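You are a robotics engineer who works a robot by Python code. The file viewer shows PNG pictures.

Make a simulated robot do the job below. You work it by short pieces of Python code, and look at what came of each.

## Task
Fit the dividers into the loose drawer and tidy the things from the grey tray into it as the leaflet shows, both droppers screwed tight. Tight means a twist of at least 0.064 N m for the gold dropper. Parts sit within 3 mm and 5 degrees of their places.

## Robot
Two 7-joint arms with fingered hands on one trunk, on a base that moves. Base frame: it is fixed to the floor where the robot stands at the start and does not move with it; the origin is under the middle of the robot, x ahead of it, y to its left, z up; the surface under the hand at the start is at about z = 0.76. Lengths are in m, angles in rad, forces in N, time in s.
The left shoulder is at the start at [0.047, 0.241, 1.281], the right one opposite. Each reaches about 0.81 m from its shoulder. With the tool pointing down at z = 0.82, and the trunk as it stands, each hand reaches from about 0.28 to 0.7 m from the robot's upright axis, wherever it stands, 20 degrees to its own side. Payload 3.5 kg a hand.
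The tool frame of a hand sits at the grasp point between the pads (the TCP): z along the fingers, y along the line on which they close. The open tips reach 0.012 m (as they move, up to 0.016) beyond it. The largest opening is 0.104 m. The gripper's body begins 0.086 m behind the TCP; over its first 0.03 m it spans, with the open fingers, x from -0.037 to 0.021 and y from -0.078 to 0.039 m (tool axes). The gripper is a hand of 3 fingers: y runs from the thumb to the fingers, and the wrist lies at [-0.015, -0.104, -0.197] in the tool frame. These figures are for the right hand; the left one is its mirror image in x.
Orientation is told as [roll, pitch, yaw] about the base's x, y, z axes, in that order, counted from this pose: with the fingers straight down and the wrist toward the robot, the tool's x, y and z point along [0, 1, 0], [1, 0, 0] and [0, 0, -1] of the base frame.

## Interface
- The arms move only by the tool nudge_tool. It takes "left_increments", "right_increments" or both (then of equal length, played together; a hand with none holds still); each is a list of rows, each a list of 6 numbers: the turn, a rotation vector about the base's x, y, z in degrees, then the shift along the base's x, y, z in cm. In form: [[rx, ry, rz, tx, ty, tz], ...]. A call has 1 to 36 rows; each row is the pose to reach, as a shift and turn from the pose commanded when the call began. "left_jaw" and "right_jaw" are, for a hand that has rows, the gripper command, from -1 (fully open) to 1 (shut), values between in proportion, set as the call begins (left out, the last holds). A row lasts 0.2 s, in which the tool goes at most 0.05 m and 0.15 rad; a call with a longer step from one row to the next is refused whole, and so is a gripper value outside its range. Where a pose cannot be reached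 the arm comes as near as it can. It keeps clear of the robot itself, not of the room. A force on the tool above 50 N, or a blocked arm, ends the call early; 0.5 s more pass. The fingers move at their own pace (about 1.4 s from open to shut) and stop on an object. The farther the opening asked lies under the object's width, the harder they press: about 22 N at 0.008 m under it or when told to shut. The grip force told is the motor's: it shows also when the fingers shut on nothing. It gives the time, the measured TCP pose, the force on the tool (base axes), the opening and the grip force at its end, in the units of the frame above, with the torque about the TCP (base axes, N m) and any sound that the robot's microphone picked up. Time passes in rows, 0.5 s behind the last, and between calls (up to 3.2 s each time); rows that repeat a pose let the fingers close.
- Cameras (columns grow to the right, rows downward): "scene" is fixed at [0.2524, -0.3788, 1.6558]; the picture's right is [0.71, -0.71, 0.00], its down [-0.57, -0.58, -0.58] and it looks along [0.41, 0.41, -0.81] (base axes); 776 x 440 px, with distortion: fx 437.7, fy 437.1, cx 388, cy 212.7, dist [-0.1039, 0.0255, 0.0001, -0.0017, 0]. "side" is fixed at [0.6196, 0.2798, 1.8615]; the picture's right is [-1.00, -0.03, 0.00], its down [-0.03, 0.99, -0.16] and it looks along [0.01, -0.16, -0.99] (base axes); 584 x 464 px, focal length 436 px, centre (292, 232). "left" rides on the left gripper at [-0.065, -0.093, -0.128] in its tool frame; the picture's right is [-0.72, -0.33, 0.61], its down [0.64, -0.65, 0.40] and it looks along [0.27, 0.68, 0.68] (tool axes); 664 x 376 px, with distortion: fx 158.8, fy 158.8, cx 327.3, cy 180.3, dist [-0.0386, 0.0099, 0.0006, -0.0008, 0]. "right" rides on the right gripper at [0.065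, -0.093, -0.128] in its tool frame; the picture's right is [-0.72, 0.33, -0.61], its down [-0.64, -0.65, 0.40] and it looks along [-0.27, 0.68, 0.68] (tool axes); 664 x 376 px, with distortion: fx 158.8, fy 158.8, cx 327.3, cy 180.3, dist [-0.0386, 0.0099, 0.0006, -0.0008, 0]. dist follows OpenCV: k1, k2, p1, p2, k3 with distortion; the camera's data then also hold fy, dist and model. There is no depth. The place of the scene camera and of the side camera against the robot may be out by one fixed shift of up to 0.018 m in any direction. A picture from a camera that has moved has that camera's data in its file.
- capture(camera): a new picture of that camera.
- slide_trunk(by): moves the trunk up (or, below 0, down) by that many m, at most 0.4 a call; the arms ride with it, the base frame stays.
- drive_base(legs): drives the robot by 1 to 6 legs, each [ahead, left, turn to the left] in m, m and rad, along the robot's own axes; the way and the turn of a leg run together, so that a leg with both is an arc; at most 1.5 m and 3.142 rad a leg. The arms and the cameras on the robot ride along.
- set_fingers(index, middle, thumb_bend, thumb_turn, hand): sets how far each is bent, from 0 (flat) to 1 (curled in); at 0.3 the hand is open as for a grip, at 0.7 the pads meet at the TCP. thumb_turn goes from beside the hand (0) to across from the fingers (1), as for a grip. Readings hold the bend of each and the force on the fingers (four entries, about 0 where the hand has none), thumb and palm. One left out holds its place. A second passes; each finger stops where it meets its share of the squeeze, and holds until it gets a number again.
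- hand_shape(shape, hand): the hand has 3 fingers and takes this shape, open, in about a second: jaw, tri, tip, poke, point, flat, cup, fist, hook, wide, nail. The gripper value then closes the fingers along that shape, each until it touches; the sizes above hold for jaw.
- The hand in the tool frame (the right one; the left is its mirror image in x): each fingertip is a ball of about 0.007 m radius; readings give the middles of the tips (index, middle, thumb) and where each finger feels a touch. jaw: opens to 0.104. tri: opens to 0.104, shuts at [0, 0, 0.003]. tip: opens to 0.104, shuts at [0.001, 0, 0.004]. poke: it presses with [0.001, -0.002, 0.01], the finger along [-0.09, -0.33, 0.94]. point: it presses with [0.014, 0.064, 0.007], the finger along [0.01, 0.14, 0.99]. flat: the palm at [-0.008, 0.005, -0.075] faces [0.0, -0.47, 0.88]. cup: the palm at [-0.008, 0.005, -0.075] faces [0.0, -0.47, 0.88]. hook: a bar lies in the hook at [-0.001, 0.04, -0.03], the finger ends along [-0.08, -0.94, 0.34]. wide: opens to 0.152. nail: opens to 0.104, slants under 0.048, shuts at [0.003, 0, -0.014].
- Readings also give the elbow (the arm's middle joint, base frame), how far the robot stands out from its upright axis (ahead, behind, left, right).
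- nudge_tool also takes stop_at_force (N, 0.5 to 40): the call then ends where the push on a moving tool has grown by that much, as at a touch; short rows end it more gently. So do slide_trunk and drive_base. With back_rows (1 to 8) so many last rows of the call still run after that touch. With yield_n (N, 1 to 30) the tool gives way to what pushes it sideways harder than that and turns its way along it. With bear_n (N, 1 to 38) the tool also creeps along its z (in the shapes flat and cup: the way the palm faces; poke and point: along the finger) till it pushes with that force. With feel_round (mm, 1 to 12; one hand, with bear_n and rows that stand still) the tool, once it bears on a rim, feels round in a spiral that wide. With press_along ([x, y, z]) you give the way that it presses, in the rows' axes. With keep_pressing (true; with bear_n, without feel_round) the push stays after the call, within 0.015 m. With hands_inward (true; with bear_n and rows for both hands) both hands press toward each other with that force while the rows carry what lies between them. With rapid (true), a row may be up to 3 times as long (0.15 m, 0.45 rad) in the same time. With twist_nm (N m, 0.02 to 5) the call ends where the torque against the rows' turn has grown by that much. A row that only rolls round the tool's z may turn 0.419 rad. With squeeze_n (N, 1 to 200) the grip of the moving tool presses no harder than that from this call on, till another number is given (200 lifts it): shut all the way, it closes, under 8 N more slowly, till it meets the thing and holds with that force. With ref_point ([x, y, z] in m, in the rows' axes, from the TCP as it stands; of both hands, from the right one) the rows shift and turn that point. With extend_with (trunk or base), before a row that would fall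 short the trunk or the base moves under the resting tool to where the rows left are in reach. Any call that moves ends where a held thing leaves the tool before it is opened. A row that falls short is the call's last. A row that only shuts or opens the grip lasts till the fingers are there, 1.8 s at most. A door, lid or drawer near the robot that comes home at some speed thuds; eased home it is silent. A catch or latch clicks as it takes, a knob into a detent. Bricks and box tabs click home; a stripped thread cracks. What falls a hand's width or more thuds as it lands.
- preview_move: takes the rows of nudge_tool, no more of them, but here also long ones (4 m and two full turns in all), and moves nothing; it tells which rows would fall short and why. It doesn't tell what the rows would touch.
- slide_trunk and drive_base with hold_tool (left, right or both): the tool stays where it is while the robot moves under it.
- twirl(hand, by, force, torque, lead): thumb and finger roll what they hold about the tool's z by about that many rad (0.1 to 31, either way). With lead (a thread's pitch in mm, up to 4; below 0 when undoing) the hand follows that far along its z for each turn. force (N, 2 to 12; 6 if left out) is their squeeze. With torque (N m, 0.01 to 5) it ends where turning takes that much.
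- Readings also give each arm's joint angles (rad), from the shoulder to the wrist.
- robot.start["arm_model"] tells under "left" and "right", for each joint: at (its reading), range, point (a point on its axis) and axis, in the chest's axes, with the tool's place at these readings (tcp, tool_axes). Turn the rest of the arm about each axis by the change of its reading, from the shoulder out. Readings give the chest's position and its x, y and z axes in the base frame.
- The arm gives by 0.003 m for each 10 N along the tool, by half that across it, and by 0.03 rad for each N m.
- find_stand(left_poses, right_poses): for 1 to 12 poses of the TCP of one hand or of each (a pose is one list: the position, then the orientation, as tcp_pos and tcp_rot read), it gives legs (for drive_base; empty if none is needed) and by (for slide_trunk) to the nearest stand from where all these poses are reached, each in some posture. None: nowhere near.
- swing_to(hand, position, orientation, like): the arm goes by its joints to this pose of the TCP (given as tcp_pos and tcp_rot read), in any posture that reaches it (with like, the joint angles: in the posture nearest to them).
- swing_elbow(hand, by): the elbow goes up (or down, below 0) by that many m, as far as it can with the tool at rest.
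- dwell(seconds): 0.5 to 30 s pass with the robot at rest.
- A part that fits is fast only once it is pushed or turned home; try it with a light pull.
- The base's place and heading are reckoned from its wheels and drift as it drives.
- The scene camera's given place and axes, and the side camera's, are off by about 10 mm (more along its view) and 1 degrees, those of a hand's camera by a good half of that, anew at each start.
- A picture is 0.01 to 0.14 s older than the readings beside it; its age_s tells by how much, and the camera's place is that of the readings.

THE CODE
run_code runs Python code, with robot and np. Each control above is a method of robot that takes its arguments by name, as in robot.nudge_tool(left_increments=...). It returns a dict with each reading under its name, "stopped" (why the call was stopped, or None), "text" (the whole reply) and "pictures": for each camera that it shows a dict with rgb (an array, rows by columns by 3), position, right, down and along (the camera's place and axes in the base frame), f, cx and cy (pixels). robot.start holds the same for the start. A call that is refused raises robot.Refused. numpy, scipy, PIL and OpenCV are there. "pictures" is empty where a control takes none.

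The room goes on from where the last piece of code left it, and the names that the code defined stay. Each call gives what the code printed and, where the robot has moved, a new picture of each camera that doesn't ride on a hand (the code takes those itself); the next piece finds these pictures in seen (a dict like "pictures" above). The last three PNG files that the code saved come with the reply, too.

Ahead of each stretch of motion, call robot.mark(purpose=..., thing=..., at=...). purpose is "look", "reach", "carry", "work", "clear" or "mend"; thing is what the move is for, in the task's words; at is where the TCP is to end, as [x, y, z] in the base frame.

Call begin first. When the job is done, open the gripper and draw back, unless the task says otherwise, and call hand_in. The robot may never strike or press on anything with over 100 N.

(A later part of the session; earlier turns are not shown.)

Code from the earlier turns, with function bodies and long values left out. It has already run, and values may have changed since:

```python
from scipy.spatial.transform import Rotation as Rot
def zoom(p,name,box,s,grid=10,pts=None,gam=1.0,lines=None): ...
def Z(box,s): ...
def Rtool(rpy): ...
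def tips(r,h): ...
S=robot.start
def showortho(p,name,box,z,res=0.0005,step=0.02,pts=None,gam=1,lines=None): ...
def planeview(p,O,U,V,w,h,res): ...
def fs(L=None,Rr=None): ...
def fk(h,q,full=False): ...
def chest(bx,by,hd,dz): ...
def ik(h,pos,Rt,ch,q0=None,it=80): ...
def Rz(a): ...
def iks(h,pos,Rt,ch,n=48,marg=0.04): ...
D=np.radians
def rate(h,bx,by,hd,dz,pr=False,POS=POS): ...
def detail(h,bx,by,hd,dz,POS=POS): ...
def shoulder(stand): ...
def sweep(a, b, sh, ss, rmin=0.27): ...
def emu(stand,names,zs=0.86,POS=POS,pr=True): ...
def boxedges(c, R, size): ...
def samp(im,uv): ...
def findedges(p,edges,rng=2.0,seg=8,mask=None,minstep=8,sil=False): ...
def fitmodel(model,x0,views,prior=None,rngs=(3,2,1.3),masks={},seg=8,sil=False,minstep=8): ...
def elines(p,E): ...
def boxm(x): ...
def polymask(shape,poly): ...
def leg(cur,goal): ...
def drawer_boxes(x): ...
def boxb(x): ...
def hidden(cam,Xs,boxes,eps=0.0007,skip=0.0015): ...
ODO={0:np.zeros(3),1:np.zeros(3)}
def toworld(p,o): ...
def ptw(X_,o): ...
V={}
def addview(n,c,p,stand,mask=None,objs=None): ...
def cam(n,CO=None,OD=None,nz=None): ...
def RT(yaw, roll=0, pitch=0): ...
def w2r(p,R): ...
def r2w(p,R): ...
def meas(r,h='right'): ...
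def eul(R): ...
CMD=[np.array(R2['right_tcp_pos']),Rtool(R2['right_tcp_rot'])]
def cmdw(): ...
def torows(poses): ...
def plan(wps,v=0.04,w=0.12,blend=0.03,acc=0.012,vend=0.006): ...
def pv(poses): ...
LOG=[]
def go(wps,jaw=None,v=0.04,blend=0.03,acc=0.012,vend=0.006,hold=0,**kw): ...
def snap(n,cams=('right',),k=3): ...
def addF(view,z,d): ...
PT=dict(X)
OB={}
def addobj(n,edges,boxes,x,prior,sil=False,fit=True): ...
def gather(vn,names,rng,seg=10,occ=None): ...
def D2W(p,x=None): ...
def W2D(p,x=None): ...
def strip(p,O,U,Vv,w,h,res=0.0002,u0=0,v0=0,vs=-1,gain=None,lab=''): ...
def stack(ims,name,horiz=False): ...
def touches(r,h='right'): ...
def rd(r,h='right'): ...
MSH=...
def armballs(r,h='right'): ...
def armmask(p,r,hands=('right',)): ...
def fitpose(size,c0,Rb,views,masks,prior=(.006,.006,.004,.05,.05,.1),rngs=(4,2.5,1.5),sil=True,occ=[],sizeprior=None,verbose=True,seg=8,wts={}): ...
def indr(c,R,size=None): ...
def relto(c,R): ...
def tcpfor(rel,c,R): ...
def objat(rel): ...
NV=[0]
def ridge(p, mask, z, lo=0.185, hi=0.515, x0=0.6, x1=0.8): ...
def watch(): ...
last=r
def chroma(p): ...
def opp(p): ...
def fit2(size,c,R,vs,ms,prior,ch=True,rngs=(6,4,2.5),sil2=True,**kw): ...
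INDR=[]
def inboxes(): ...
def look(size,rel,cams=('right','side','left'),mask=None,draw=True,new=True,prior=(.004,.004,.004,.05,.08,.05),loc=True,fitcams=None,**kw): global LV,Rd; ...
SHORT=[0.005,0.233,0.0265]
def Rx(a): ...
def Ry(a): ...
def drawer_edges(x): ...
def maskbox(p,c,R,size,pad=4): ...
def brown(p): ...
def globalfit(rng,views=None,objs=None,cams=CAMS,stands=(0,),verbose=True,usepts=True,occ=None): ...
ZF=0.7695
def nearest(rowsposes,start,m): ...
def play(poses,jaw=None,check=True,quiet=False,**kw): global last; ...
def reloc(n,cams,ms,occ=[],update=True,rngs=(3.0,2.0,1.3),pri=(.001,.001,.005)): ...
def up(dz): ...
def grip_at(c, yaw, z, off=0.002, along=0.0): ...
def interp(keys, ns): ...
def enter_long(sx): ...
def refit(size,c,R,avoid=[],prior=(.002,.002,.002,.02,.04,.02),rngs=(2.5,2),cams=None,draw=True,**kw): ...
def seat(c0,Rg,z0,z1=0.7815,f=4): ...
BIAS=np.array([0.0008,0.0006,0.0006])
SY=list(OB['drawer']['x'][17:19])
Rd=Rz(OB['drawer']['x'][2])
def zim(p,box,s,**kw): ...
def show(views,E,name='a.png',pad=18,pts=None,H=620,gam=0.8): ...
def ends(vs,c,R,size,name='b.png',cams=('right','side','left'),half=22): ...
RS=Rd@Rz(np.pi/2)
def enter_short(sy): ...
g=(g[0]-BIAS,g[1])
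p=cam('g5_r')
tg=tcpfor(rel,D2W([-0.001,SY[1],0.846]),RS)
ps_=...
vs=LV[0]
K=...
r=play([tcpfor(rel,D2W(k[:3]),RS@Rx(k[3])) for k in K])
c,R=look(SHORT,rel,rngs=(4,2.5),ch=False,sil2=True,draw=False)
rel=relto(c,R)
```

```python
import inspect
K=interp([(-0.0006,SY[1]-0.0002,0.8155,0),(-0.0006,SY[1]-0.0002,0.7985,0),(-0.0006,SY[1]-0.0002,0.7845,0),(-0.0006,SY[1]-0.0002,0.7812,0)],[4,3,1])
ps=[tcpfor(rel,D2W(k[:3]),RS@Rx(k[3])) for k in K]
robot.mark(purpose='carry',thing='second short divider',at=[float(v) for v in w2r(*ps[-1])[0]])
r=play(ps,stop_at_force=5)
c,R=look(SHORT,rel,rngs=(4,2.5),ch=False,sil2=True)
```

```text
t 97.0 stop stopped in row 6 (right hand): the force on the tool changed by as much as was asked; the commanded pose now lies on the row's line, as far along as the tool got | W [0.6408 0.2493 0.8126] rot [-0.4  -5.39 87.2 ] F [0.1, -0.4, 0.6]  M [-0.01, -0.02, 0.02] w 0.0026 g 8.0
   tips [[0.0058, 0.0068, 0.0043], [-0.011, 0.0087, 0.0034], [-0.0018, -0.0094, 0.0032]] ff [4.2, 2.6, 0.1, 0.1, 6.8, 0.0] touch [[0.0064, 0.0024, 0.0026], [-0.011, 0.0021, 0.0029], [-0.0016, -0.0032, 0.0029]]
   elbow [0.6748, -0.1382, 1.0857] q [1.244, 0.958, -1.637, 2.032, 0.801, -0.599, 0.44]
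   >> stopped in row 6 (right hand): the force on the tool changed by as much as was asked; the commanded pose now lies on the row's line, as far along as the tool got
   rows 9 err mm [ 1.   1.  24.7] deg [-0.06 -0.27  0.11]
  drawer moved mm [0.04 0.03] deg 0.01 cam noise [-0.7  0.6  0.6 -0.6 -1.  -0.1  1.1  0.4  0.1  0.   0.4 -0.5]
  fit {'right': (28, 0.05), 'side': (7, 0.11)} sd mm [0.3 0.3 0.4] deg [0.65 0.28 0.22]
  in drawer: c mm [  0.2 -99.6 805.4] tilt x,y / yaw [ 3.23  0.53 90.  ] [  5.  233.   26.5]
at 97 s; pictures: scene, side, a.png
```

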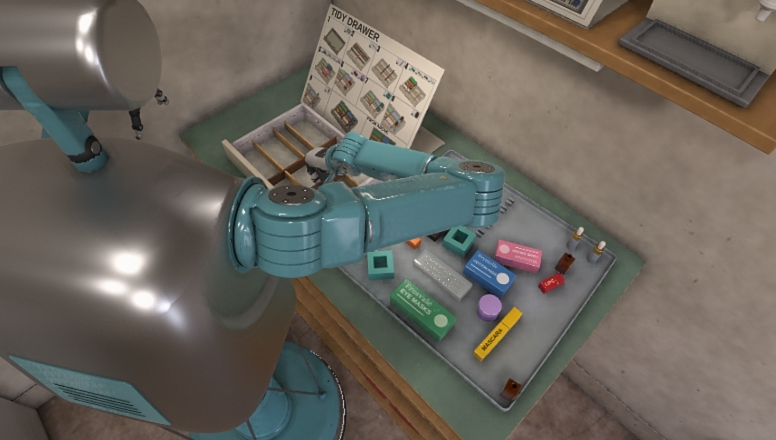

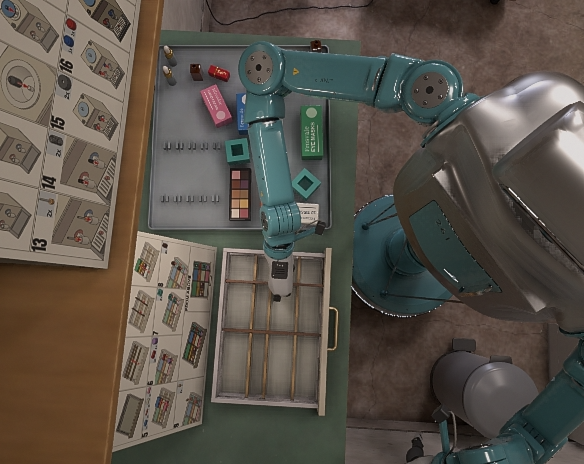

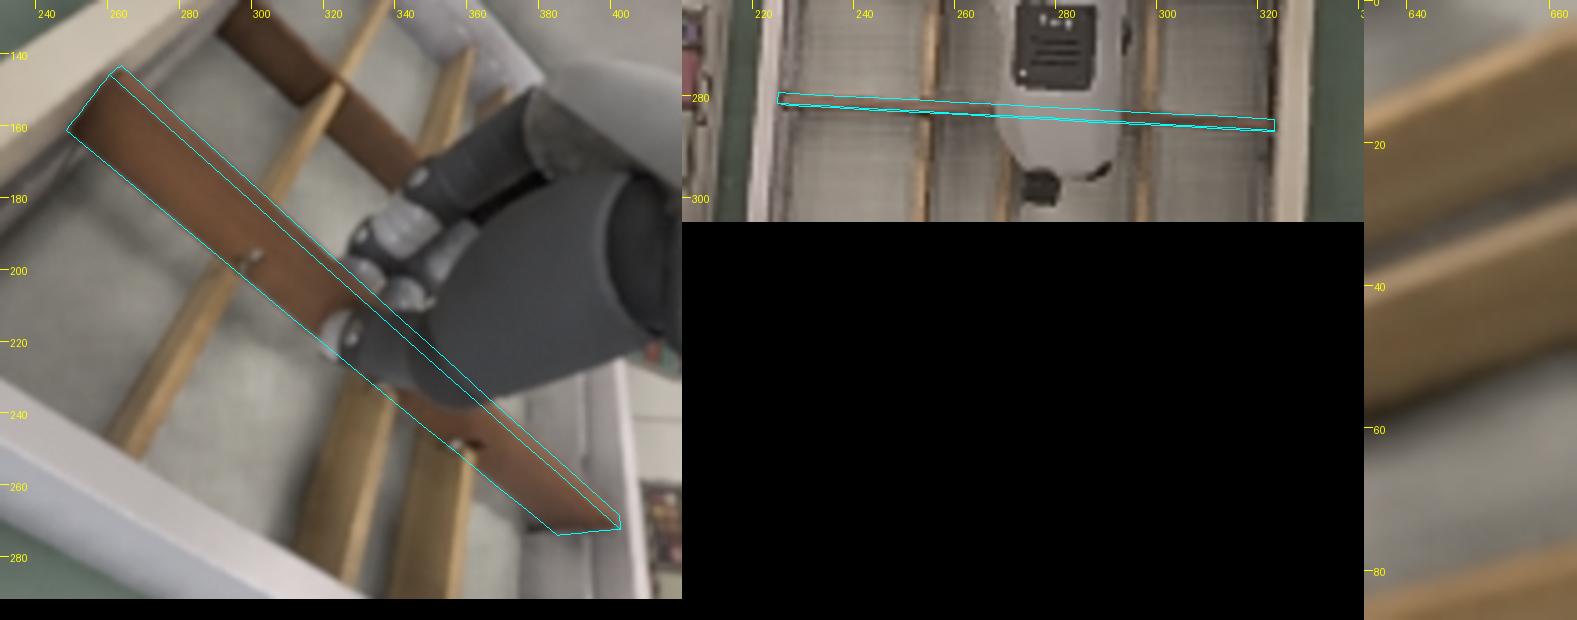

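```python
vs,ms,n=LV
p=vs['right']
stack([zim(p,(235,130,325,220),9,gam=0.7),zim(p,(335,205,425,295),9,gam=0.7)],'b.png',True)
print(last['text'])
```

```text
t: 97.0
left_tcp_pos: [0.4184, 0.5783, 0.9648]
left_tcp_rot: [-0.001, -0.001, 0.624]
left_wrist_force: [-0.3, -0.8, -0.1]
left_moment: [-0.01, 0.02, 0.02]
left_grip_width: 0.1036
left_grasp_force: 0.0
left_shape: jaw
left_bend: [0.3, 0.3, 0.3, 0.97]
left_finger forces: [0.0, 0.0, 0.0, 0.0, 0.0, 0.1]
left_fingertips: [[-0.0057, 0.0581, 0.0031], [0.0103, 0.0591, 0.004], [-0.0005, -0.0586, 0.0018]]
left_joint angles: [0.574, 0.52, -0.138, 2.335, 0.508, -1.962, 0.483]
left_elbow: [0.1424, 0.5338, 0.9506]
right_tcp_pos: [0.6408, 0.2493, 0.8126]
right_tcp_rot: [-0.007, -0.094, 1.522]
right_wrist_force: [0.1, -0.4, 0.6]
right_moment: [-0.01, -0.02, 0.02]
right_grip_width: 0.0026
right_grasp_force: 8.0
right_shape: jaw
right_bend: [0.7, 0.7, 0.69, 1.0]
right_finger forces: [4.2, 2.6, 0.1, 0.1, 6.8, 0.0]
right_fingertips: [[0.0058, 0.0068, 0.0043], [-0.011, 0.0087, 0.0034], [-0.0018, -0.0094, 0.0032]]
right_touch: [[0.0064, 0.0024, 0.0026], [-0.011, 0.0021, 0.0029], [-0.0016, -0.0032, 0.0029]]
right_joint angles: [1.244, 0.958, -1.637, 2.032, 0.801, -0.599, 0.44]
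right_elbow: [0.6748, -0.1382, 1.0857]
right joints allow a turn about the tool's z of: [2.443, -0.175]
trunk travel left (down, up): [-0.275, 0.479]
robot x, y, heading: [0.2017, 0.0996, 0.626]
stands out: [0.532, 0.24, 0.456, 0.535]
chest position: [0.2423, 0.1313, 1.1814]
chest axes: [[0.8028, 0.5775, -0.1481], [-0.584, 0.8118, 0.0001], [0.1203, 0.0865, 0.989]]
stopped in row 6 (right hand): the force on the tool changed by as much as was asked; the commanded pose now lies on the row's line, as far along as the tool got
at 97 s; pictures: b.png
```

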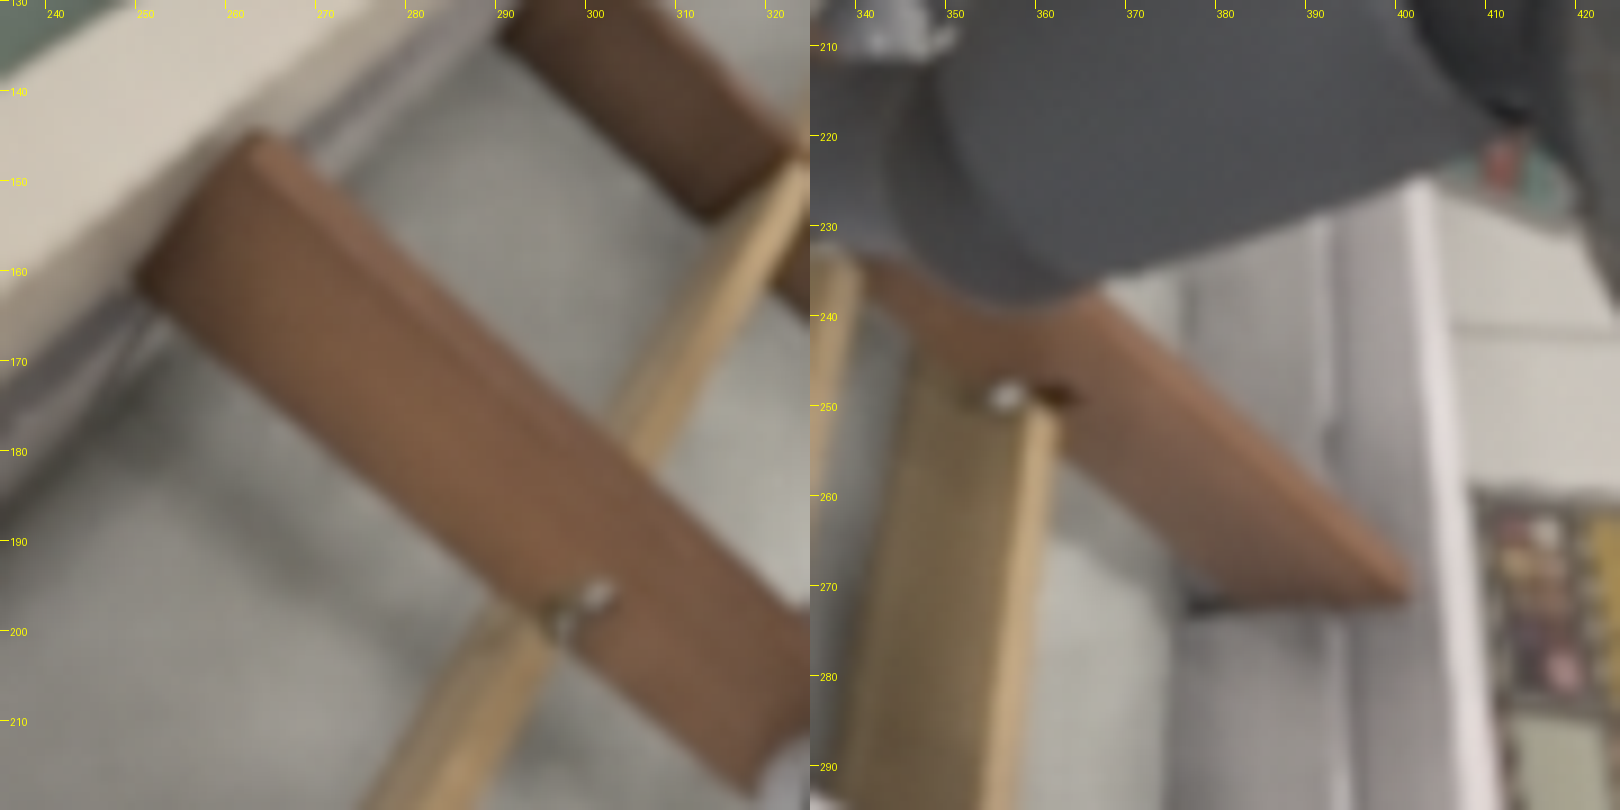

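```python
rel_old=rel
rel=relto(c,RS@Ry(0)@(RS.T@Rd@Rx(1.5)@Rd.T@RS))
print(objat(rel_old)[0],c)
K=interp([(-0.0003,SY[1]-0.0001,0.8015,0),(-0.0003,SY[1],0.7855,0),(-0.0003,SY[1],0.7812,0)],[4,2])
ps=[tcpfor(rel,D2W(k[:3]),RS@Rx(k[3])) for k in K]
print(cmdw()[0],eul(cmdw()[1]),ps[0][0],eul(ps[0][1]),ps[-1][0])
r=play(ps,stop_at_force=6)
c,R=look(SHORT,rel,rngs=(4,2.5),ch=False,sil2=True)
```

```text
[0.6622 0.2493 0.8057] [0.663  0.249  0.8054]
[0.6398 0.2483 0.8124] [-0.1267 -5.4296 87.0732] [0.6394 0.2489 0.8085] [-0.1659 -3.9301 87.0764] [0.6394 0.249  0.7882]
t 98.7 stop None | W [0.6394 0.2486 0.7875] rot [-0.52 -3.9  87.2 ] F [-0.3, 0.1, 0.8]  M [0.04, -0.01, 0.02] w 0.0028 g 7.8
   tips [[0.0058, 0.0068, 0.0043], [-0.0114, 0.007, 0.0026], [-0.0018, -0.0094, 0.0032]] ff [4.0, 3.2, 0.0, 0.1, 7.2, 0.1] touch [[0.0059, 0.0008, 0.0034], [-0.0109, 0.0022, 0.0034], [-0.0008, -0.0027, 0.0026]]
   elbow [0.6743, -0.1312, 1.0753] q [1.206, 0.92, -1.646, 1.974, 0.773, -0.586, 0.438]
   rows 7 err mm [ 0.  -0.4 -0.7] deg [-0.05 -0.35  0.1 ]
  drawer moved mm [-0.03 -0.03] deg -0.01 cam noise [-1.2 -0.8  0.5  0.1 -0.1  0.5  1.1  0.4  0.   0.   0.4 -0.5]
  fit {'right': (24, 0.07), 'side': (6, 0.12)} sd mm [4.  0.4 0.6] deg [0.7  0.42 0.33]
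  in drawer: c mm [ -0.2 -99.8 783.8] tilt x,y / yaw [ 0.32  0.59 90.17] [  5.  233.   26.5]
at 99 s; pictures: scene, side, a.png
```

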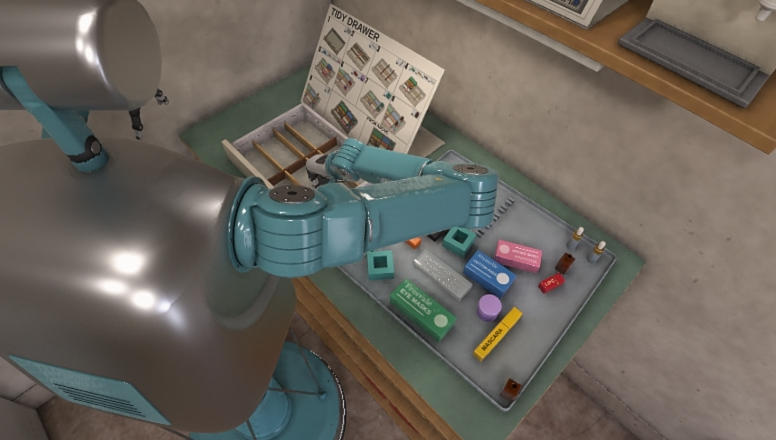

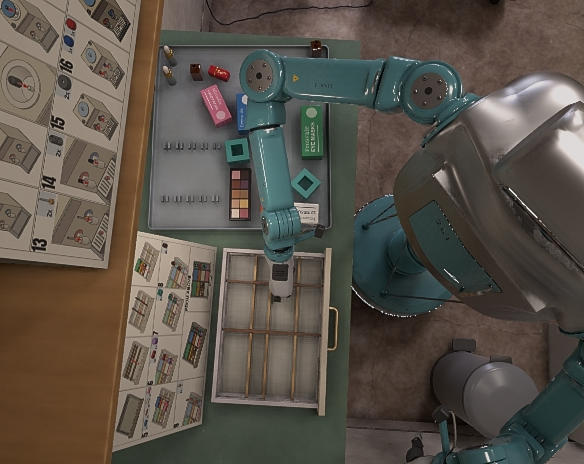

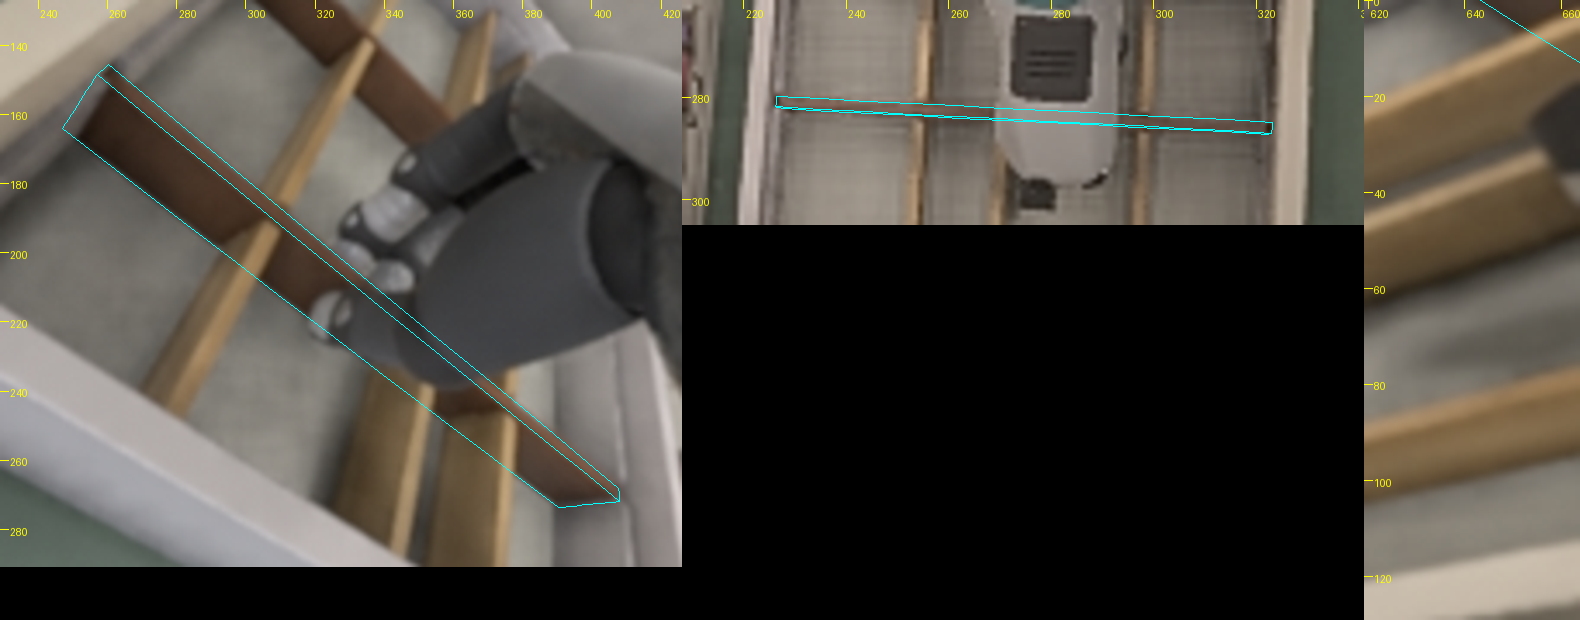

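```python
vs,ms,n=LV
p=vs['right']
stack([zim(p,(245,110,355,220),7.3,gam=0.7),zim(p,(325,195,435,305),7.3,gam=0.7)],'b.png',True)
for g,m,r_ in LOG[-8:]:
    print(r_['t'],g[0].round(4),m[0].round(4),r_['right_wrist_force'],r_['stopped'] is not None)
```

```text
79.5 [0.6434 0.3642 0.8156] [0.6452 0.3642 0.8163] [1.1, -0.3, 0.1] False
81.3 [0.6433 0.3638 0.7884] [0.6439 0.3665 0.7911] [0.6, -1.2, 3.8] False
86.6 [ 0.8247 -0.0059  0.7874] [ 0.8257 -0.0047  0.7886] [-0.5, 0.7, 0.7] False
88.5 [ 0.8247 -0.0059  0.7874] [ 0.8253 -0.0046  0.7887] [-1.7, -0.1, -0.7] False
93.0 [0.6423 0.2504 0.8527] [0.6425 0.2502 0.853 ] [-0.4, -0.3, -0.7] False
95.3 [0.6397 0.2495 0.8243] [0.6406 0.2509 0.8246] [-0.2, 1.0, -0.6] False
97.0 [0.6398 0.2483 0.7879] [0.6408 0.2493 0.8126] [0.1, -0.4, 0.6] True
98.7 [0.6394 0.249  0.7882] [0.6394 0.2486 0.7875] [-0.3, 0.1, 0.8] False
at 99 s; pictures: b.png
```

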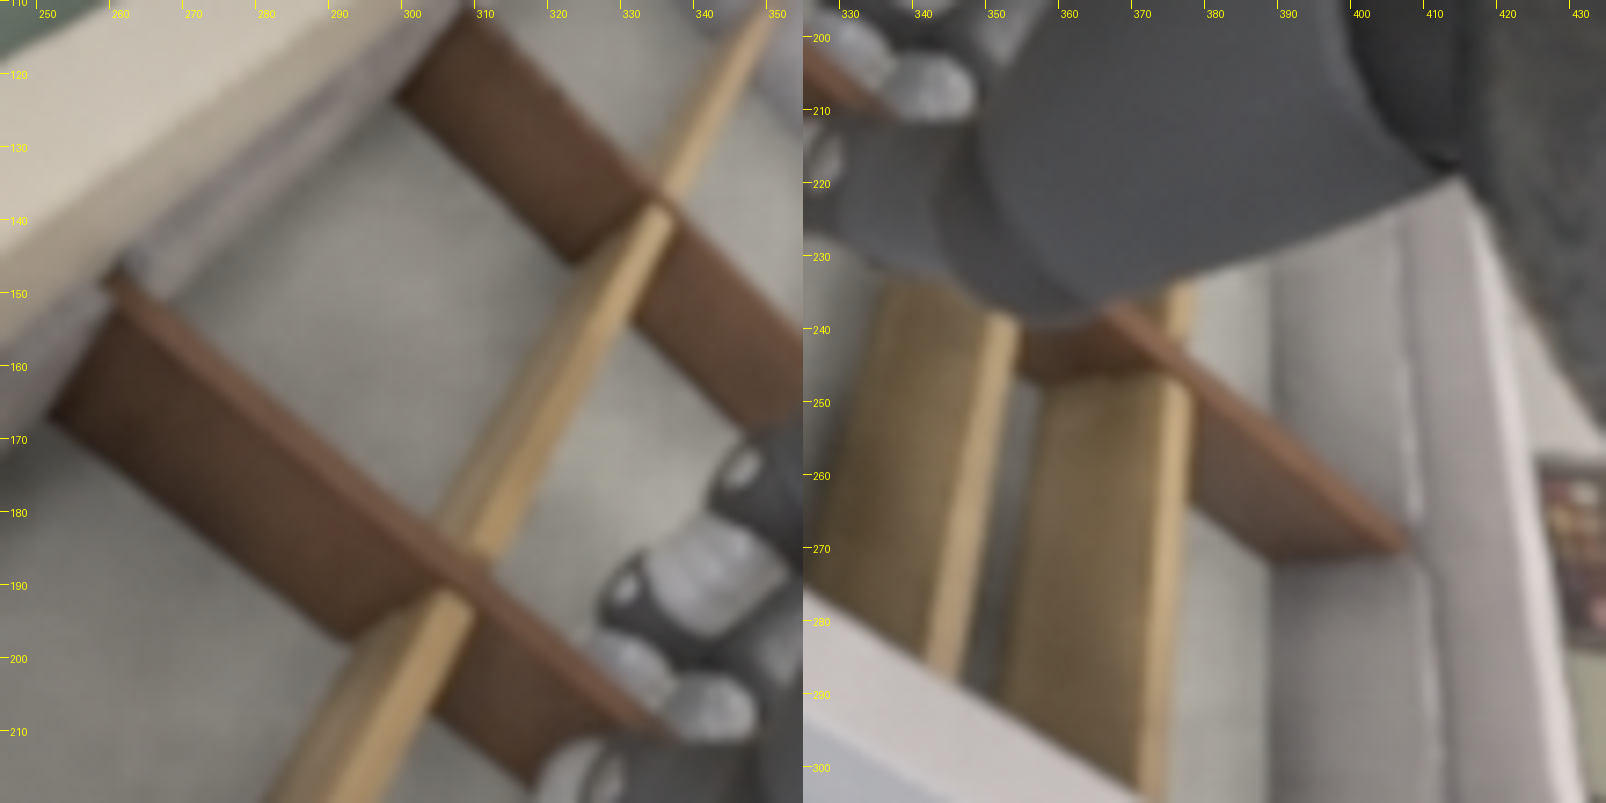

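```python
print(S['chest axes'],S['chest position'],list(V.keys()))
print({k:(np.r_[v['x'][:2]*1000,np.degrees(v['x'][2]),v['x'][3:7]*1000]).round(1).tolist() for k,v in OB.items()})
print(PT)
k0=[k for k in V if V[k]['c']=='side'][0]
im=showortho(cam(k0),None,(0.5,1.0,-0.42,0.55),0.785,res=0.0007,step=0.05)
im.save('a.png')
```

```text
[[0.9972, 0.0, -0.0746], [0.0, 1.0, 0.0], [0.0746, 0.0, 0.9972]] [0.0273, -0.0006, 1.2831] ['scene', 'side', 'left', 'right', 'l1', 'r1', 'l2', 'r2', 'h1_r', 'h1_side', 'h1_scene', 'g1a_r', 'g1b_r', 'c1_r', 'c1_side', 'c1_scene', 'p1_r', 'p1_side', 'p1_l', 'v1_r', 'v1_side', 'v1_l', 'w_r', 'v2_r', 'v2_side', 'v2_l', 'v3_r', 'v3_side', 'v3_l', 'v4_r', 'v4_side', 'v4_l', 'v5_r', 'v5_side', 'v5_l', 'v6_r', 'v6_side', 'v6_l', 'v7_r', 'v7_side', 'v7_l', 'v8_r', 'v8_side', 'v8_l', 'g2_r', 'g2_side', 'g2_l', 'v9_r', 'v9_side', 'v9_l', 'v10_r', 'v10_side', 'v10_l', 'v11_r', 'v11_side', 'v11_l', 'g3_r', 'g3_scene', 'v12_r', 'v12_side', 'v12_l', 'v13_r', 'v13_side', 'v13_l', 'v14_r', 'v14_side', 'v14_l', 'v15_r', 'v15_side', 'v15_l', 'g4_r', 'g4_side', 'g4_l', 'v16_r', 'v16_side', 'v16_l', 'v17_r', 'v17_side', 'v17_l', 'v18_r', 'v18_side', 'v18_l', 'v19_r', 'v19_side', 'v19_l', 'g5_r', 'v20_r', 'v20_side', 'v20_l', 'v21_r', 'v21_side', 'v21_l', 'v22_r', 'v22_side', 'v22_l', 'v23_r', 'v23_side', 'v23_l']
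{'drawer': [665.3, 348.5, -1.4, 117.3, 166.9, 9.7, 815.6], 'green': [581.4, -138.6, 2.9, 53.1, 134.4, 766.8, 800.3], 'masc': [654.1, -283.1, 89.5, 23.1, 133.7, 767.8, 787.4], 'pal': [756.7, 28.5, 1.7, 52.4, 135.7, 769.6, 778.1], 'clear': [676.2, -111.5, 1.5, 45.0, 135.8, 766.5, 778.5], 'blue': [747.1, -186.2, 4.9, 53.3, 99.7, 766.6, 798.9], 'orange': [694.4, 27.6, 1.6, 22.1, 98.9, 767.6, 787.3], 'tis': [609.1, 72.4, 88.2, 51.3, 98.1, 765.6, 787.3], 'pink': [830.8, -204.9, 27.2, 45.2, 100.1, 766.1, 794.9], 'lips': [829.5, -298.7, 71.2, 21.8, 52.8, 766.8, 788.2], 'h1': [769.5, -82.7, 9.9, 56.1, 56.2, 767.1, 797.4], 'h2': [594.6, -1.4, 49.3, 56.0, 55.9, 766.9, 797.6], 'L1': [953.9, -74.5, 1.9, 5.2, 333.1, 766.8, 794.2], 'L2': [921.7, -72.7, 1.7, 4.7, 333.4, 765.5, 794.6], 'L3': [747.6, -337.6, 91.7, 5.0, 334.0, 765.9, 793.8], 'S1': [856.5, -24.5, 1.8, 5.3, 233.5, 766.4, 791.5], 'S2': [824.1, -25.3, 1.8, 4.9, 231.1, 766.6, 793.9], 'b1': [886.3, -294.1, 2.8, 25.4, 25.0, 767.0, 807.6], 'b2': [576.5, -371.0, 6.0, 25.3, 27.4, 766.6, 805.0]}
{'green': array([ 0.5838, -0.1857,  0.802 ]), 'blue': array([ 0.75  , -0.2172,  0.8004]), 'pink': array([ 0.8154, -0.174 ,  0.7954]), 'lime': array([0.6405, 0.0715, 0.7906]), 'ppink': array([ 0.7698, -0.0215,  0.7843]), 'pcream': array([0.767 , 0.0786, 0.7849]), 'prose': array([0.7455, 0.078 , 0.7834]), 'pyel': array([0.7461, 0.0526, 0.7845]), 'purple': array([ 0.6802, -0.2357,  0.8035]), 'h1': array([ 0.7688, -0.0826,  0.7976]), 'h2': array([ 0.5945, -0.0016,  0.798 ]), 'dBR': array([0.7872, 0.1694, 0.8171]), 'dBL': array([0.7953, 0.5205, 0.8168]), 'fRo': array([0.5299, 0.1629, 0.8252]), 'fRi': array([0.5432, 0.1631, 0.8263]), 'fLo': array([0.5392, 0.5412, 0.8256]), 'fLi': array([0.5524, 0.5407, 0.8274]), 'lTR': array([0.9608, 0.1574, 1.0275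]), 'lBR': array([0.8115, 0.1624, 0.7689]), 'drop1': array([ 0.9534, -0.2771,  0.8392]), 'Li': array([0.5144, 0.2544, 1.068 ]), 'Lm': array([0.5154, 0.2704, 1.0671]), 'Lt': array([0.3977, 0.2594, 1.0695]), 'Ri': array([ 0.4963, -0.1694,  1.0473]), 'Rm': array([ 0.497 , -0.1873,  1.0459]), 'Rt': array([ 0.3787, -0.1758,  1.0487]), 'lTL': array([0.9752, 0.5783, 1.0253])}
at 99 s; pictures: a.png
```

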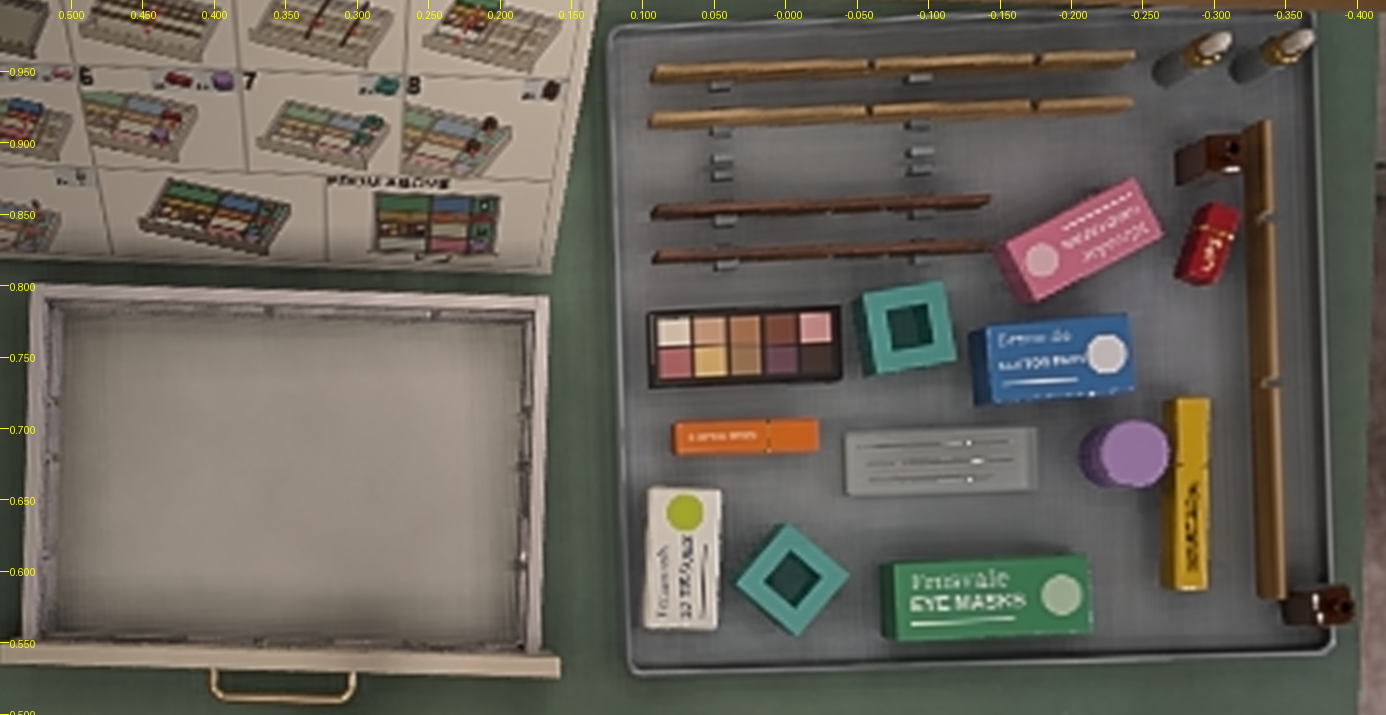

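```python
def chest2(bx,by,hd,dz):
    s=dz/-0.1;Q=Rz(D(hd))
    return Q@np.array([0.024+s*0.0275,0,1.2831+s*(1.1814-1.2831)])+[bx,by,0],Q@Ry(4.28+s*(8.52-4.28))
print(chest2(0.2017,0.0996,np.degrees(0.626),-0.1),last['chest position'],last['chest axes'])
DY=np.degrees(OB['drawer']['x'][2])
CX=[0.0825,0.030,-0.0228,-0.086];CY=[0.0906,-0.0416,-0.1322]
def cell(i,j,z): return D2W(np.array([CX[i],CY[j],z]))
JOB=[('green',(0.5814,-0.1386,0.799,2.9),(0,0,0.827)),('masc',(0.632,-0.2831,0.786,89.5),(1,0,0.808)),('pal',(0.7567,0.0285,0.779,1.7),(2,0,0.808)),('clear',(0.676,-0.11,0.778,1.7),(3,0,0.81)),
 ('blue',(0.7471,-0.1862,0.798,4.9),(0,1,0.827)),('orange',(0.6944,0.0276,0.786,1.6),(1,1,0.808)),('tis',(0.6091,0.0724,0.786,88.2),(2,1,0.808)),('pink',(0.8308,-0.2049,0.794,27.2),(3,1,0.83)),
 ('lips',(0.8295,-0.2987,0.787,71.2),(1,2,0.808)),('jar',(0.68,-0.237,0.80,0),(3,2,0.83)),('h1',(0.7695,-0.0827,0.797,9.9),(0,2,0.827)),('h2',(0.5946,-0.0014,0.797,49.3),(2,2,0.808)),
 ('b1',(0.8863,-0.2941,0.806,2.8),(0,2,0.82)),('b2',(0.5765,-0.371,0.806,6),(2,2,0.82)),('d1',(0.952,-0.28,0.825,0),(0,2,0.83)),('d2',(0.954,-0.336,0.825,0),(2,2,0.83))]
def reachd(st):
    ch=chest2(*st);out=[]
    for n,pk,pl in JOB:
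        a=iks('right',pk[:3],RT(pk[3]),ch);b=iks('right',cell(*pl),RT(DY),ch)
        out.append('%s %d(%.0f)/%d(%.0f)'%(n,len(a[0]),a[2]*1000,len(b[0]),b[2]*1000))
    return ' '.join(out)
for st in [(0.2017,0.0996,35.9,-0.1),(0.2017,0.0996,35.9,-0.05),(0.208,0.165,33,-0.05),(0.208,0.165,33,-0.07),(0.208,0.14,38,-0.06),(0.208,0.14,45,-0.06)]: print(st,'\n  ',reachd(st))
B=armballs(last,'left');print('left ymax',max(c[1]+r_ for c,r_ in B),'xmax',max(c[0]+r_ for c,r_ in B),'zmin',min(c[2]-r_ for c,r_ in B))
```

```text
(array([0.2434, 0.1298, 1.1814]), array([[ 0.8014, -0.5859,  0.1201],
       [ 0.5794,  0.8104,  0.0868],
       [-0.1482,  0.    ,  0.989 ]])) [0.2423, 0.1314, 1.1815] [[0.8028, 0.5775, -0.1482], [-0.5839, 0.8118, 0.0], [0.1203, 0.0865, 0.989]]
(0.2017, 0.0996, 35.9, -0.1) 
   green 0(224)/33(559) masc 33(458)/30(545) pal 23(330)/31(530) clear 23(276)/25(517) blue 62(343)/36(449) orange 19(280)/38(432) tis 32(295)/36(412) pink 78(446)/24(388) lips 66(572)/35(362) jar 57(321)/22(309) h1 53(332)/35(382) h2 0(233)/34(338) b1 70(495)/35(385) b2 44(393)/32(332) d1 56(532)/35(381) d2 69(561)/28(328)
(0.2017, 0.0996, 35.9, -0.05) 
   green 14(268)/0(586) masc 33(483)/28(574) pal 22(373)/24(559) clear 25(321)/21(546) blue 53(377)/37(481) orange 20(326)/35(465) tis 38(340)/36(446) pink 66(475)/37(420) lips 0(595)/35(400) jar 61(354)/32(345) h1 46(370)/34(417) h2 30(280)/35(377) b1 57(520)/34(421) b2 48(414)/38(370) d1 58(555)/34(416) d2 69(582)/38(364)
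(0.208, 0.165, 33, -0.05) 
   green 32(294)/34(542) masc 31(524)/32(528) pal 23(368)/32(511) clear 42(338)/31(496) blue 59(404)/35(443) orange 19(320)/37(425) tis 41(341)/35(404) pink 66(503)/36(374) lips 0(630)/33(366) jar 62(388)/32(305) h1 52(384)/33(386) h2 37(292)/35(341) b1 67(551)/33(390) b2 44(461)/34(333) d1 68(582)/33(384) d2 0(614)/34(327)
(0.208, 0.165, 33, -0.07) 
   green 33(278)/34(530) masc 32(514)/34(515) pal 23(350)/32(498) clear 44(321)/31(484) blue 65(391)/35(429) orange 19(301)/35(410) tis 39(323)/38(389) pink 68(492)/30(359) lips 0(621)/34(349) jar 59(376)/27(288) h1 54(369)/33(371) h2 32(275)/34(324) b1 68(541)/33(374) b2 53(453)/34(316) d1 67(573)/34(369) d2 0(605)/35(310)
(0.208, 0.14, 38, -0.06) 
   green 21(277)/36(536) masc 28(506)/34(523) pal 23(349)/35(508) clear 38(319)/33(495) blue 64(384)/35(433) orange 19(302)/37(417) tis 41(322)/36(398) pink 70(483)/32(371) lips 0(611)/34(355) jar 56(370)/27(299) h1 51(363)/33(374) h2 29(274)/35(332) b1 67(531)/33(378) b2 37(447)/35(324) d1 67(562)/33(372) d2 0(594)/35(318)
(0.208, 0.14, 45, -0.06) 
   green 20(288)/38(508) masc 18(517)/36(496) pal 26(336)/36(482) clear 41(320)/37(471) blue 59(387)/35(407) orange 20(291)/37(392) tis 38(313)/36(373) pink 72(485)/25(347) lips 0(616)/33(332) jar 56(379)/24(278) h1 59(359)/32(349) h2 22(274)/34(309) b1 63(534)/31(353) b2 35(466)/33(301) d1 66(562)/32(348) d2 0(596)/33(295)
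left ymax 0.6364088348891678 xmax 0.48583827816753233 zmin 0.8851025287687055
at 99 s; pictures: none, as the robot has not moved
```

```python
def emu2(stand,W,lab=None,lead=None):
    # W: world poses reached from another stand, previewed from the present one by way of the chest
    cp,cR=chest2(*stand);p1=np.array(last['chest position']);R1=np.array(last['chest axes']).T
    Q=R1@cR.T;ps=[(p1+Q@(np.array(p)-cp),Q@R) for p,R in W]
    rows=[[float(v) for v in np.r_[np.degrees(Rot.from_matrix(R@CMD[1].T).as_rotvec()),(p-CMD[0])*100]] for p,R in ps]
    t=robot.preview_move(right_increments=rows)['text'].split('\n')[0]
    if 'every row' in t: return 'ok'
    return t[:330]
def wpath(a,b,sh,n=7,zs=0.87,rmin=0.27):
    return [(q[:3],RT(q[3])) for q in sweep([a[0],a[1],zs,a[3]],[b[0],b[1],zs,b[3]],sh,np.linspace(0,1,n+1)[1:],rmin=rmin)]
def emujob(st,names,start=(0.63,0.31,0.87,84)):
    cp,cR=chest2(*st);sh=cp+cR@np.array([0.02,-0.2405,0])
    for n,pk,pl in JOB:
        if n not in names: continue
        q=cell(*pl);b=(q[0],q[1],q[2],DY)
        W=[(np.array(start[:3]),RT(start[3]))]
        if n!=names[0]: W+=[(np.array([0.68,0.42,0.87]),RT(0))];s0=(0.68,0.42,0.87,0)
        else: s0=start
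        W+=wpath(s0,pk,sh)+[(np.array(pk[:3]),RT(pk[3])),(np.array([pk[0],pk[1],0.87]),RT(pk[3]))]+wpath(pk,b,sh)+[(q,RT(DY))]
        print(n,len(W),emu2(st,W))
for st in [(0.208,0.16,33,-0.06),(0.208,0.165,33,-0.045)]:
    print(st);emujob(st,['green','masc','pal','clear','blue','orange','tis','pink','jar','h1','h2'])
```

```text
(0.208, 0.16, 33, -0.06)
green 18 right hand would fall short: row 8, 10, 11 (row 8: joint 4 at its end (1 is at the shoulder); short by 0.037 m and 0.07 rad; another posture of the arm reaches the last pose; with extend_with the robot looks for a place from which the rows are in reach)
masc 19 ok
pal 19 ok
clear 19 ok
blue 19 ok
orange 19 ok
tis 19 ok
pink 19 ok
jar 19 ok
h1 19 ok
h2 19 right hand would fall short: row 9, 11 (row 9: joint 4 at its end (1 is at the shoulder); short by 0.029 m and 0.035 rad; another posture of the arm reaches the last pose; with extend_with the robot looks for a place from which the rows are in reach)
(0.208, 0.165, 33, -0.045)
green 18 ok
masc 19 ok
pal 19 ok
clear 19 ok
blue 19 ok
orange 19 ok
tis 19 ok
pink 19 ok
jar 19 ok
h1 19 ok
h2 19 ok
at 99 s; pictures: scene, side
```

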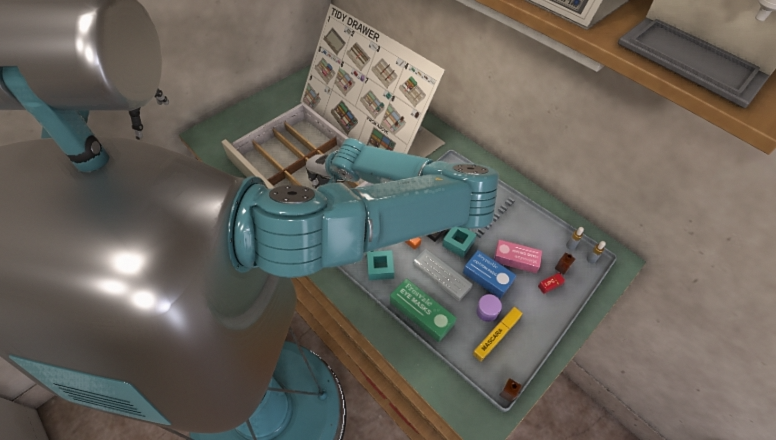

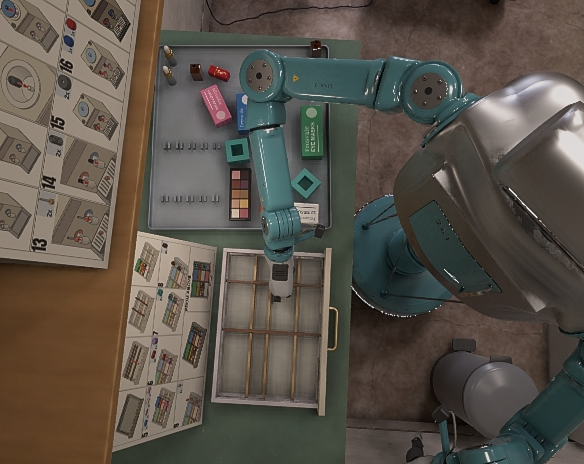

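```python
INDR.append((np.array([0,SY[1]-0.0003,ZF+0.01325]),Rz(np.pi/2),SHORT))
p,Q=cmdw()
goal=(p+[0,0,0.04],Q)
robot.mark(purpose='clear',thing='second short divider',at=[float(v) for v in w2r(*goal)[0]])
ps=[(p,Q)]*2+plan([goal],v=0.02,acc=0.006,vend=0.012)
r=play(ps,jaw=0.015)
c,R=look(SHORT,relto(D2W(INDR[-1][0]),RS),rngs=(3,2),ch=False,sil2=True,cams=('right','side','left'),mask=MSH)
```

```text
t 101.1 stop None | W [0.6405 0.2499 0.8278] rot [-0.52 -3.9  87.2 ] F [1.3, 0.5, -0.3]  M [-0.01, 0.04, -0.06] w 0.0158 g 0.0
   tips [[0.0058, 0.0139, 0.0038], [-0.0105, 0.0145, 0.0033], [0.0003, -0.0148, 0.003]] ff [0.1, 0.0, 0.0, 0.0, 0.0, 0.0] touch [None, None, None]
   elbow [0.6786, -0.1356, 1.0933] q [1.283, 0.962, -1.62, 2.063, 0.86, -0.663, 0.422]
   rows 6 err mm [ 1.1  0.9 -0.4] deg [-0.05 -0.35  0.1 ]
  drawer moved mm [ 0.02 -0.06] deg 0.0 cam noise [ 0.   0.1  0.6  0.6  0.8 -0.3  1.1  0.3 -0.1  0.   0.3 -0.4]
  fit {'right': (28, 0.04), 'side': (7, 0.14), 'left': (2, 0.33)} sd mm [4.  0.4 0.6] deg [0.59 0.41 0.25]
  in drawer: c mm [ -0.  -99.5 783.3] tilt x,y / yaw [ 0.18  0.25 90.1 ] [  5.  233.   26.5]
at 101 s; pictures: scene, side, a.png
```

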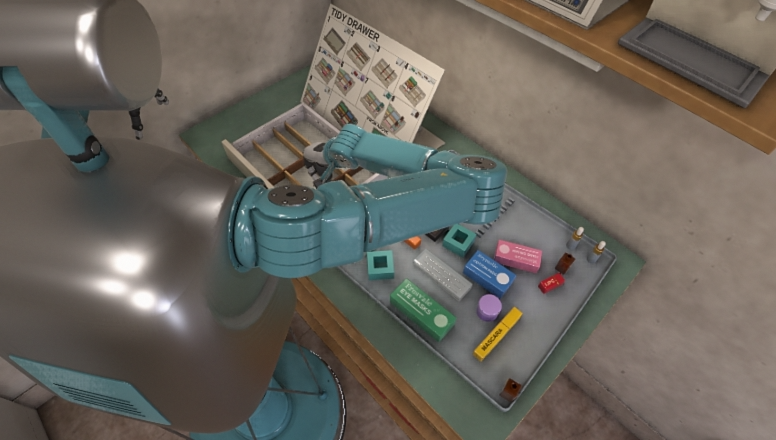

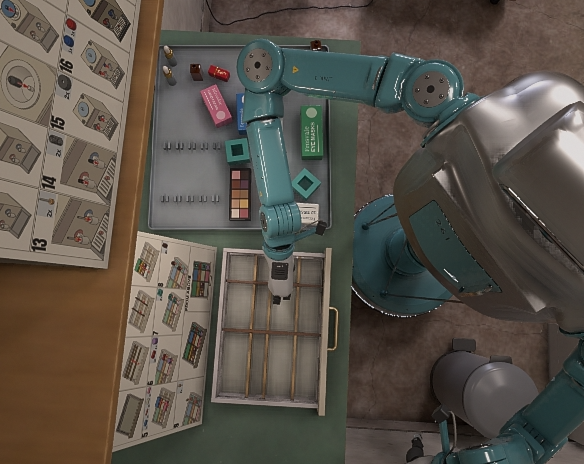

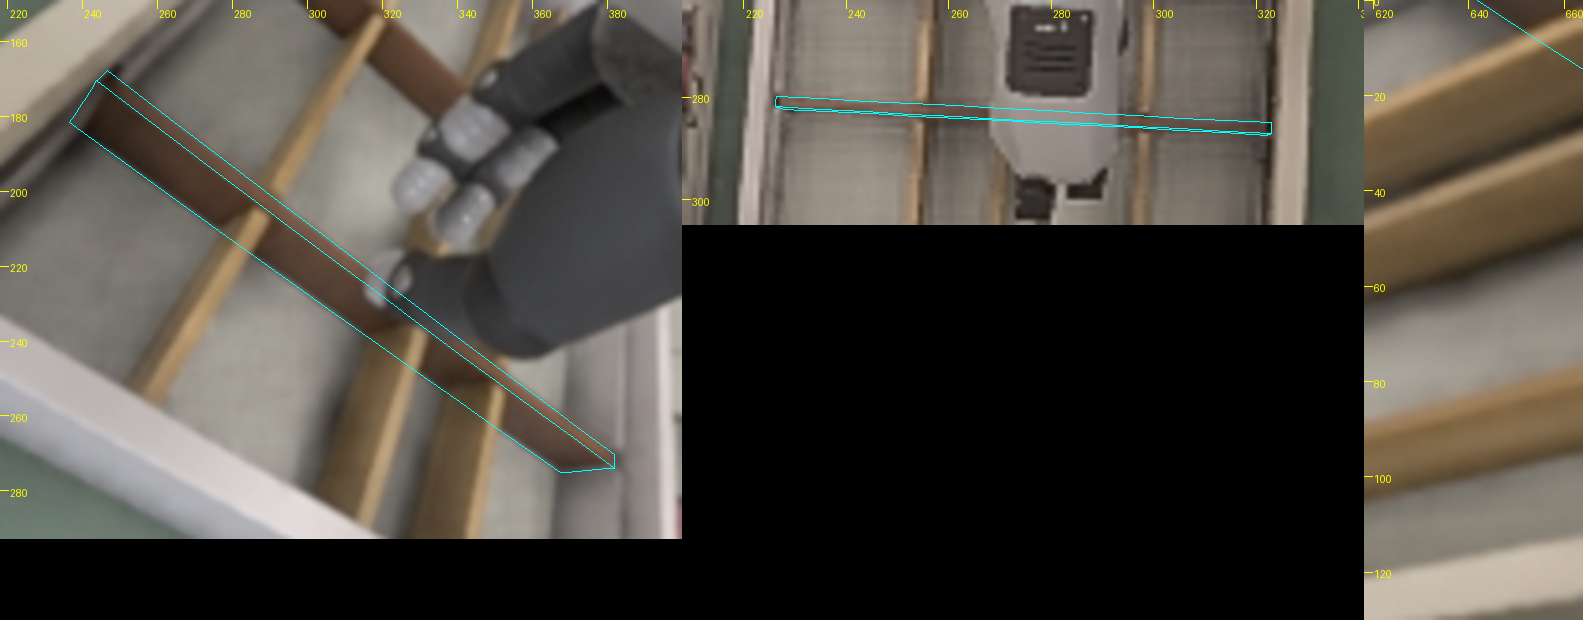

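```python
robot.mark(purpose='reach',thing='green eye mask box',at=[0.582,-0.139,0.80])
r=robot.slide_trunk(by=0.055);rd(r);print(r['trunk travel left (down, up)'] if 'trunk travel left (down, up)' in r else [k for k in r if 'trunk' in k])
cur=np.array(r['robot x, y, heading'])
lg=leg(cur,np.array([0.206,0.166,D(33)]));print(lg)
r=robot.drive_base(legs=[lg]);last=r;rd(r);print(r['robot x, y, heading'],r['chest position'],r['left_tcp_pos'])
ODO[2]=np.zeros(3);STAND=2
CMD[:]=[np.array(r['right_tcp_pos'])-BIAS,Rtool(r['right_tcp_rot'])]
```

```text
t 102.4 stop None | W [0.6421 0.2495 0.8825] rot [-0.46 -3.9  87.2 ] F [0.7, 0.0, 0.3]  M [-0.01, 0.02, -0.03] w 0.0158 g 0.0
   tips [[0.0058, 0.0139, 0.0038], [-0.0105, 0.0145, 0.0033], [0.0003, -0.0148, 0.003]] ff [0.0, 0.0, 0.1, 0.0, 0.1, 0.0] touch [None, None, None]
   elbow [0.6432, -0.1462, 1.0955] q [0.909, 0.897, -1.185, 2.0, 0.942, -0.834, 0.164]
[-0.33, 0.424]
[0.041014276284532754, 0.052396116179592694, -0.050041346841871226]
t 103.7 stop None | W [0.652  0.2917 0.8822] rot [-0.4  -3.78 84.28] F [-0.4, -0.1, 0.0]  M [0.0, -0.02, -0.03] w 0.0158 g 0.0
   tips [[0.0058, 0.0139, 0.0038], [-0.0105, 0.0145, 0.0033], [0.0003, -0.0148, 0.003]] ff [0.1, 0.1, 0.0, 0.0, 0.0, 0.0] touch [None, None, None]
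   elbow [0.6344, -0.1062, 1.0942] q [0.911, 0.897, -1.187, 2.0, 0.944, -0.834, 0.166]
[0.2047, 0.1642, 0.574] [0.2354, 0.1861, 1.2348] [0.4455, 0.6314, 1.0189]
at 104 s; pictures: scene, side
```

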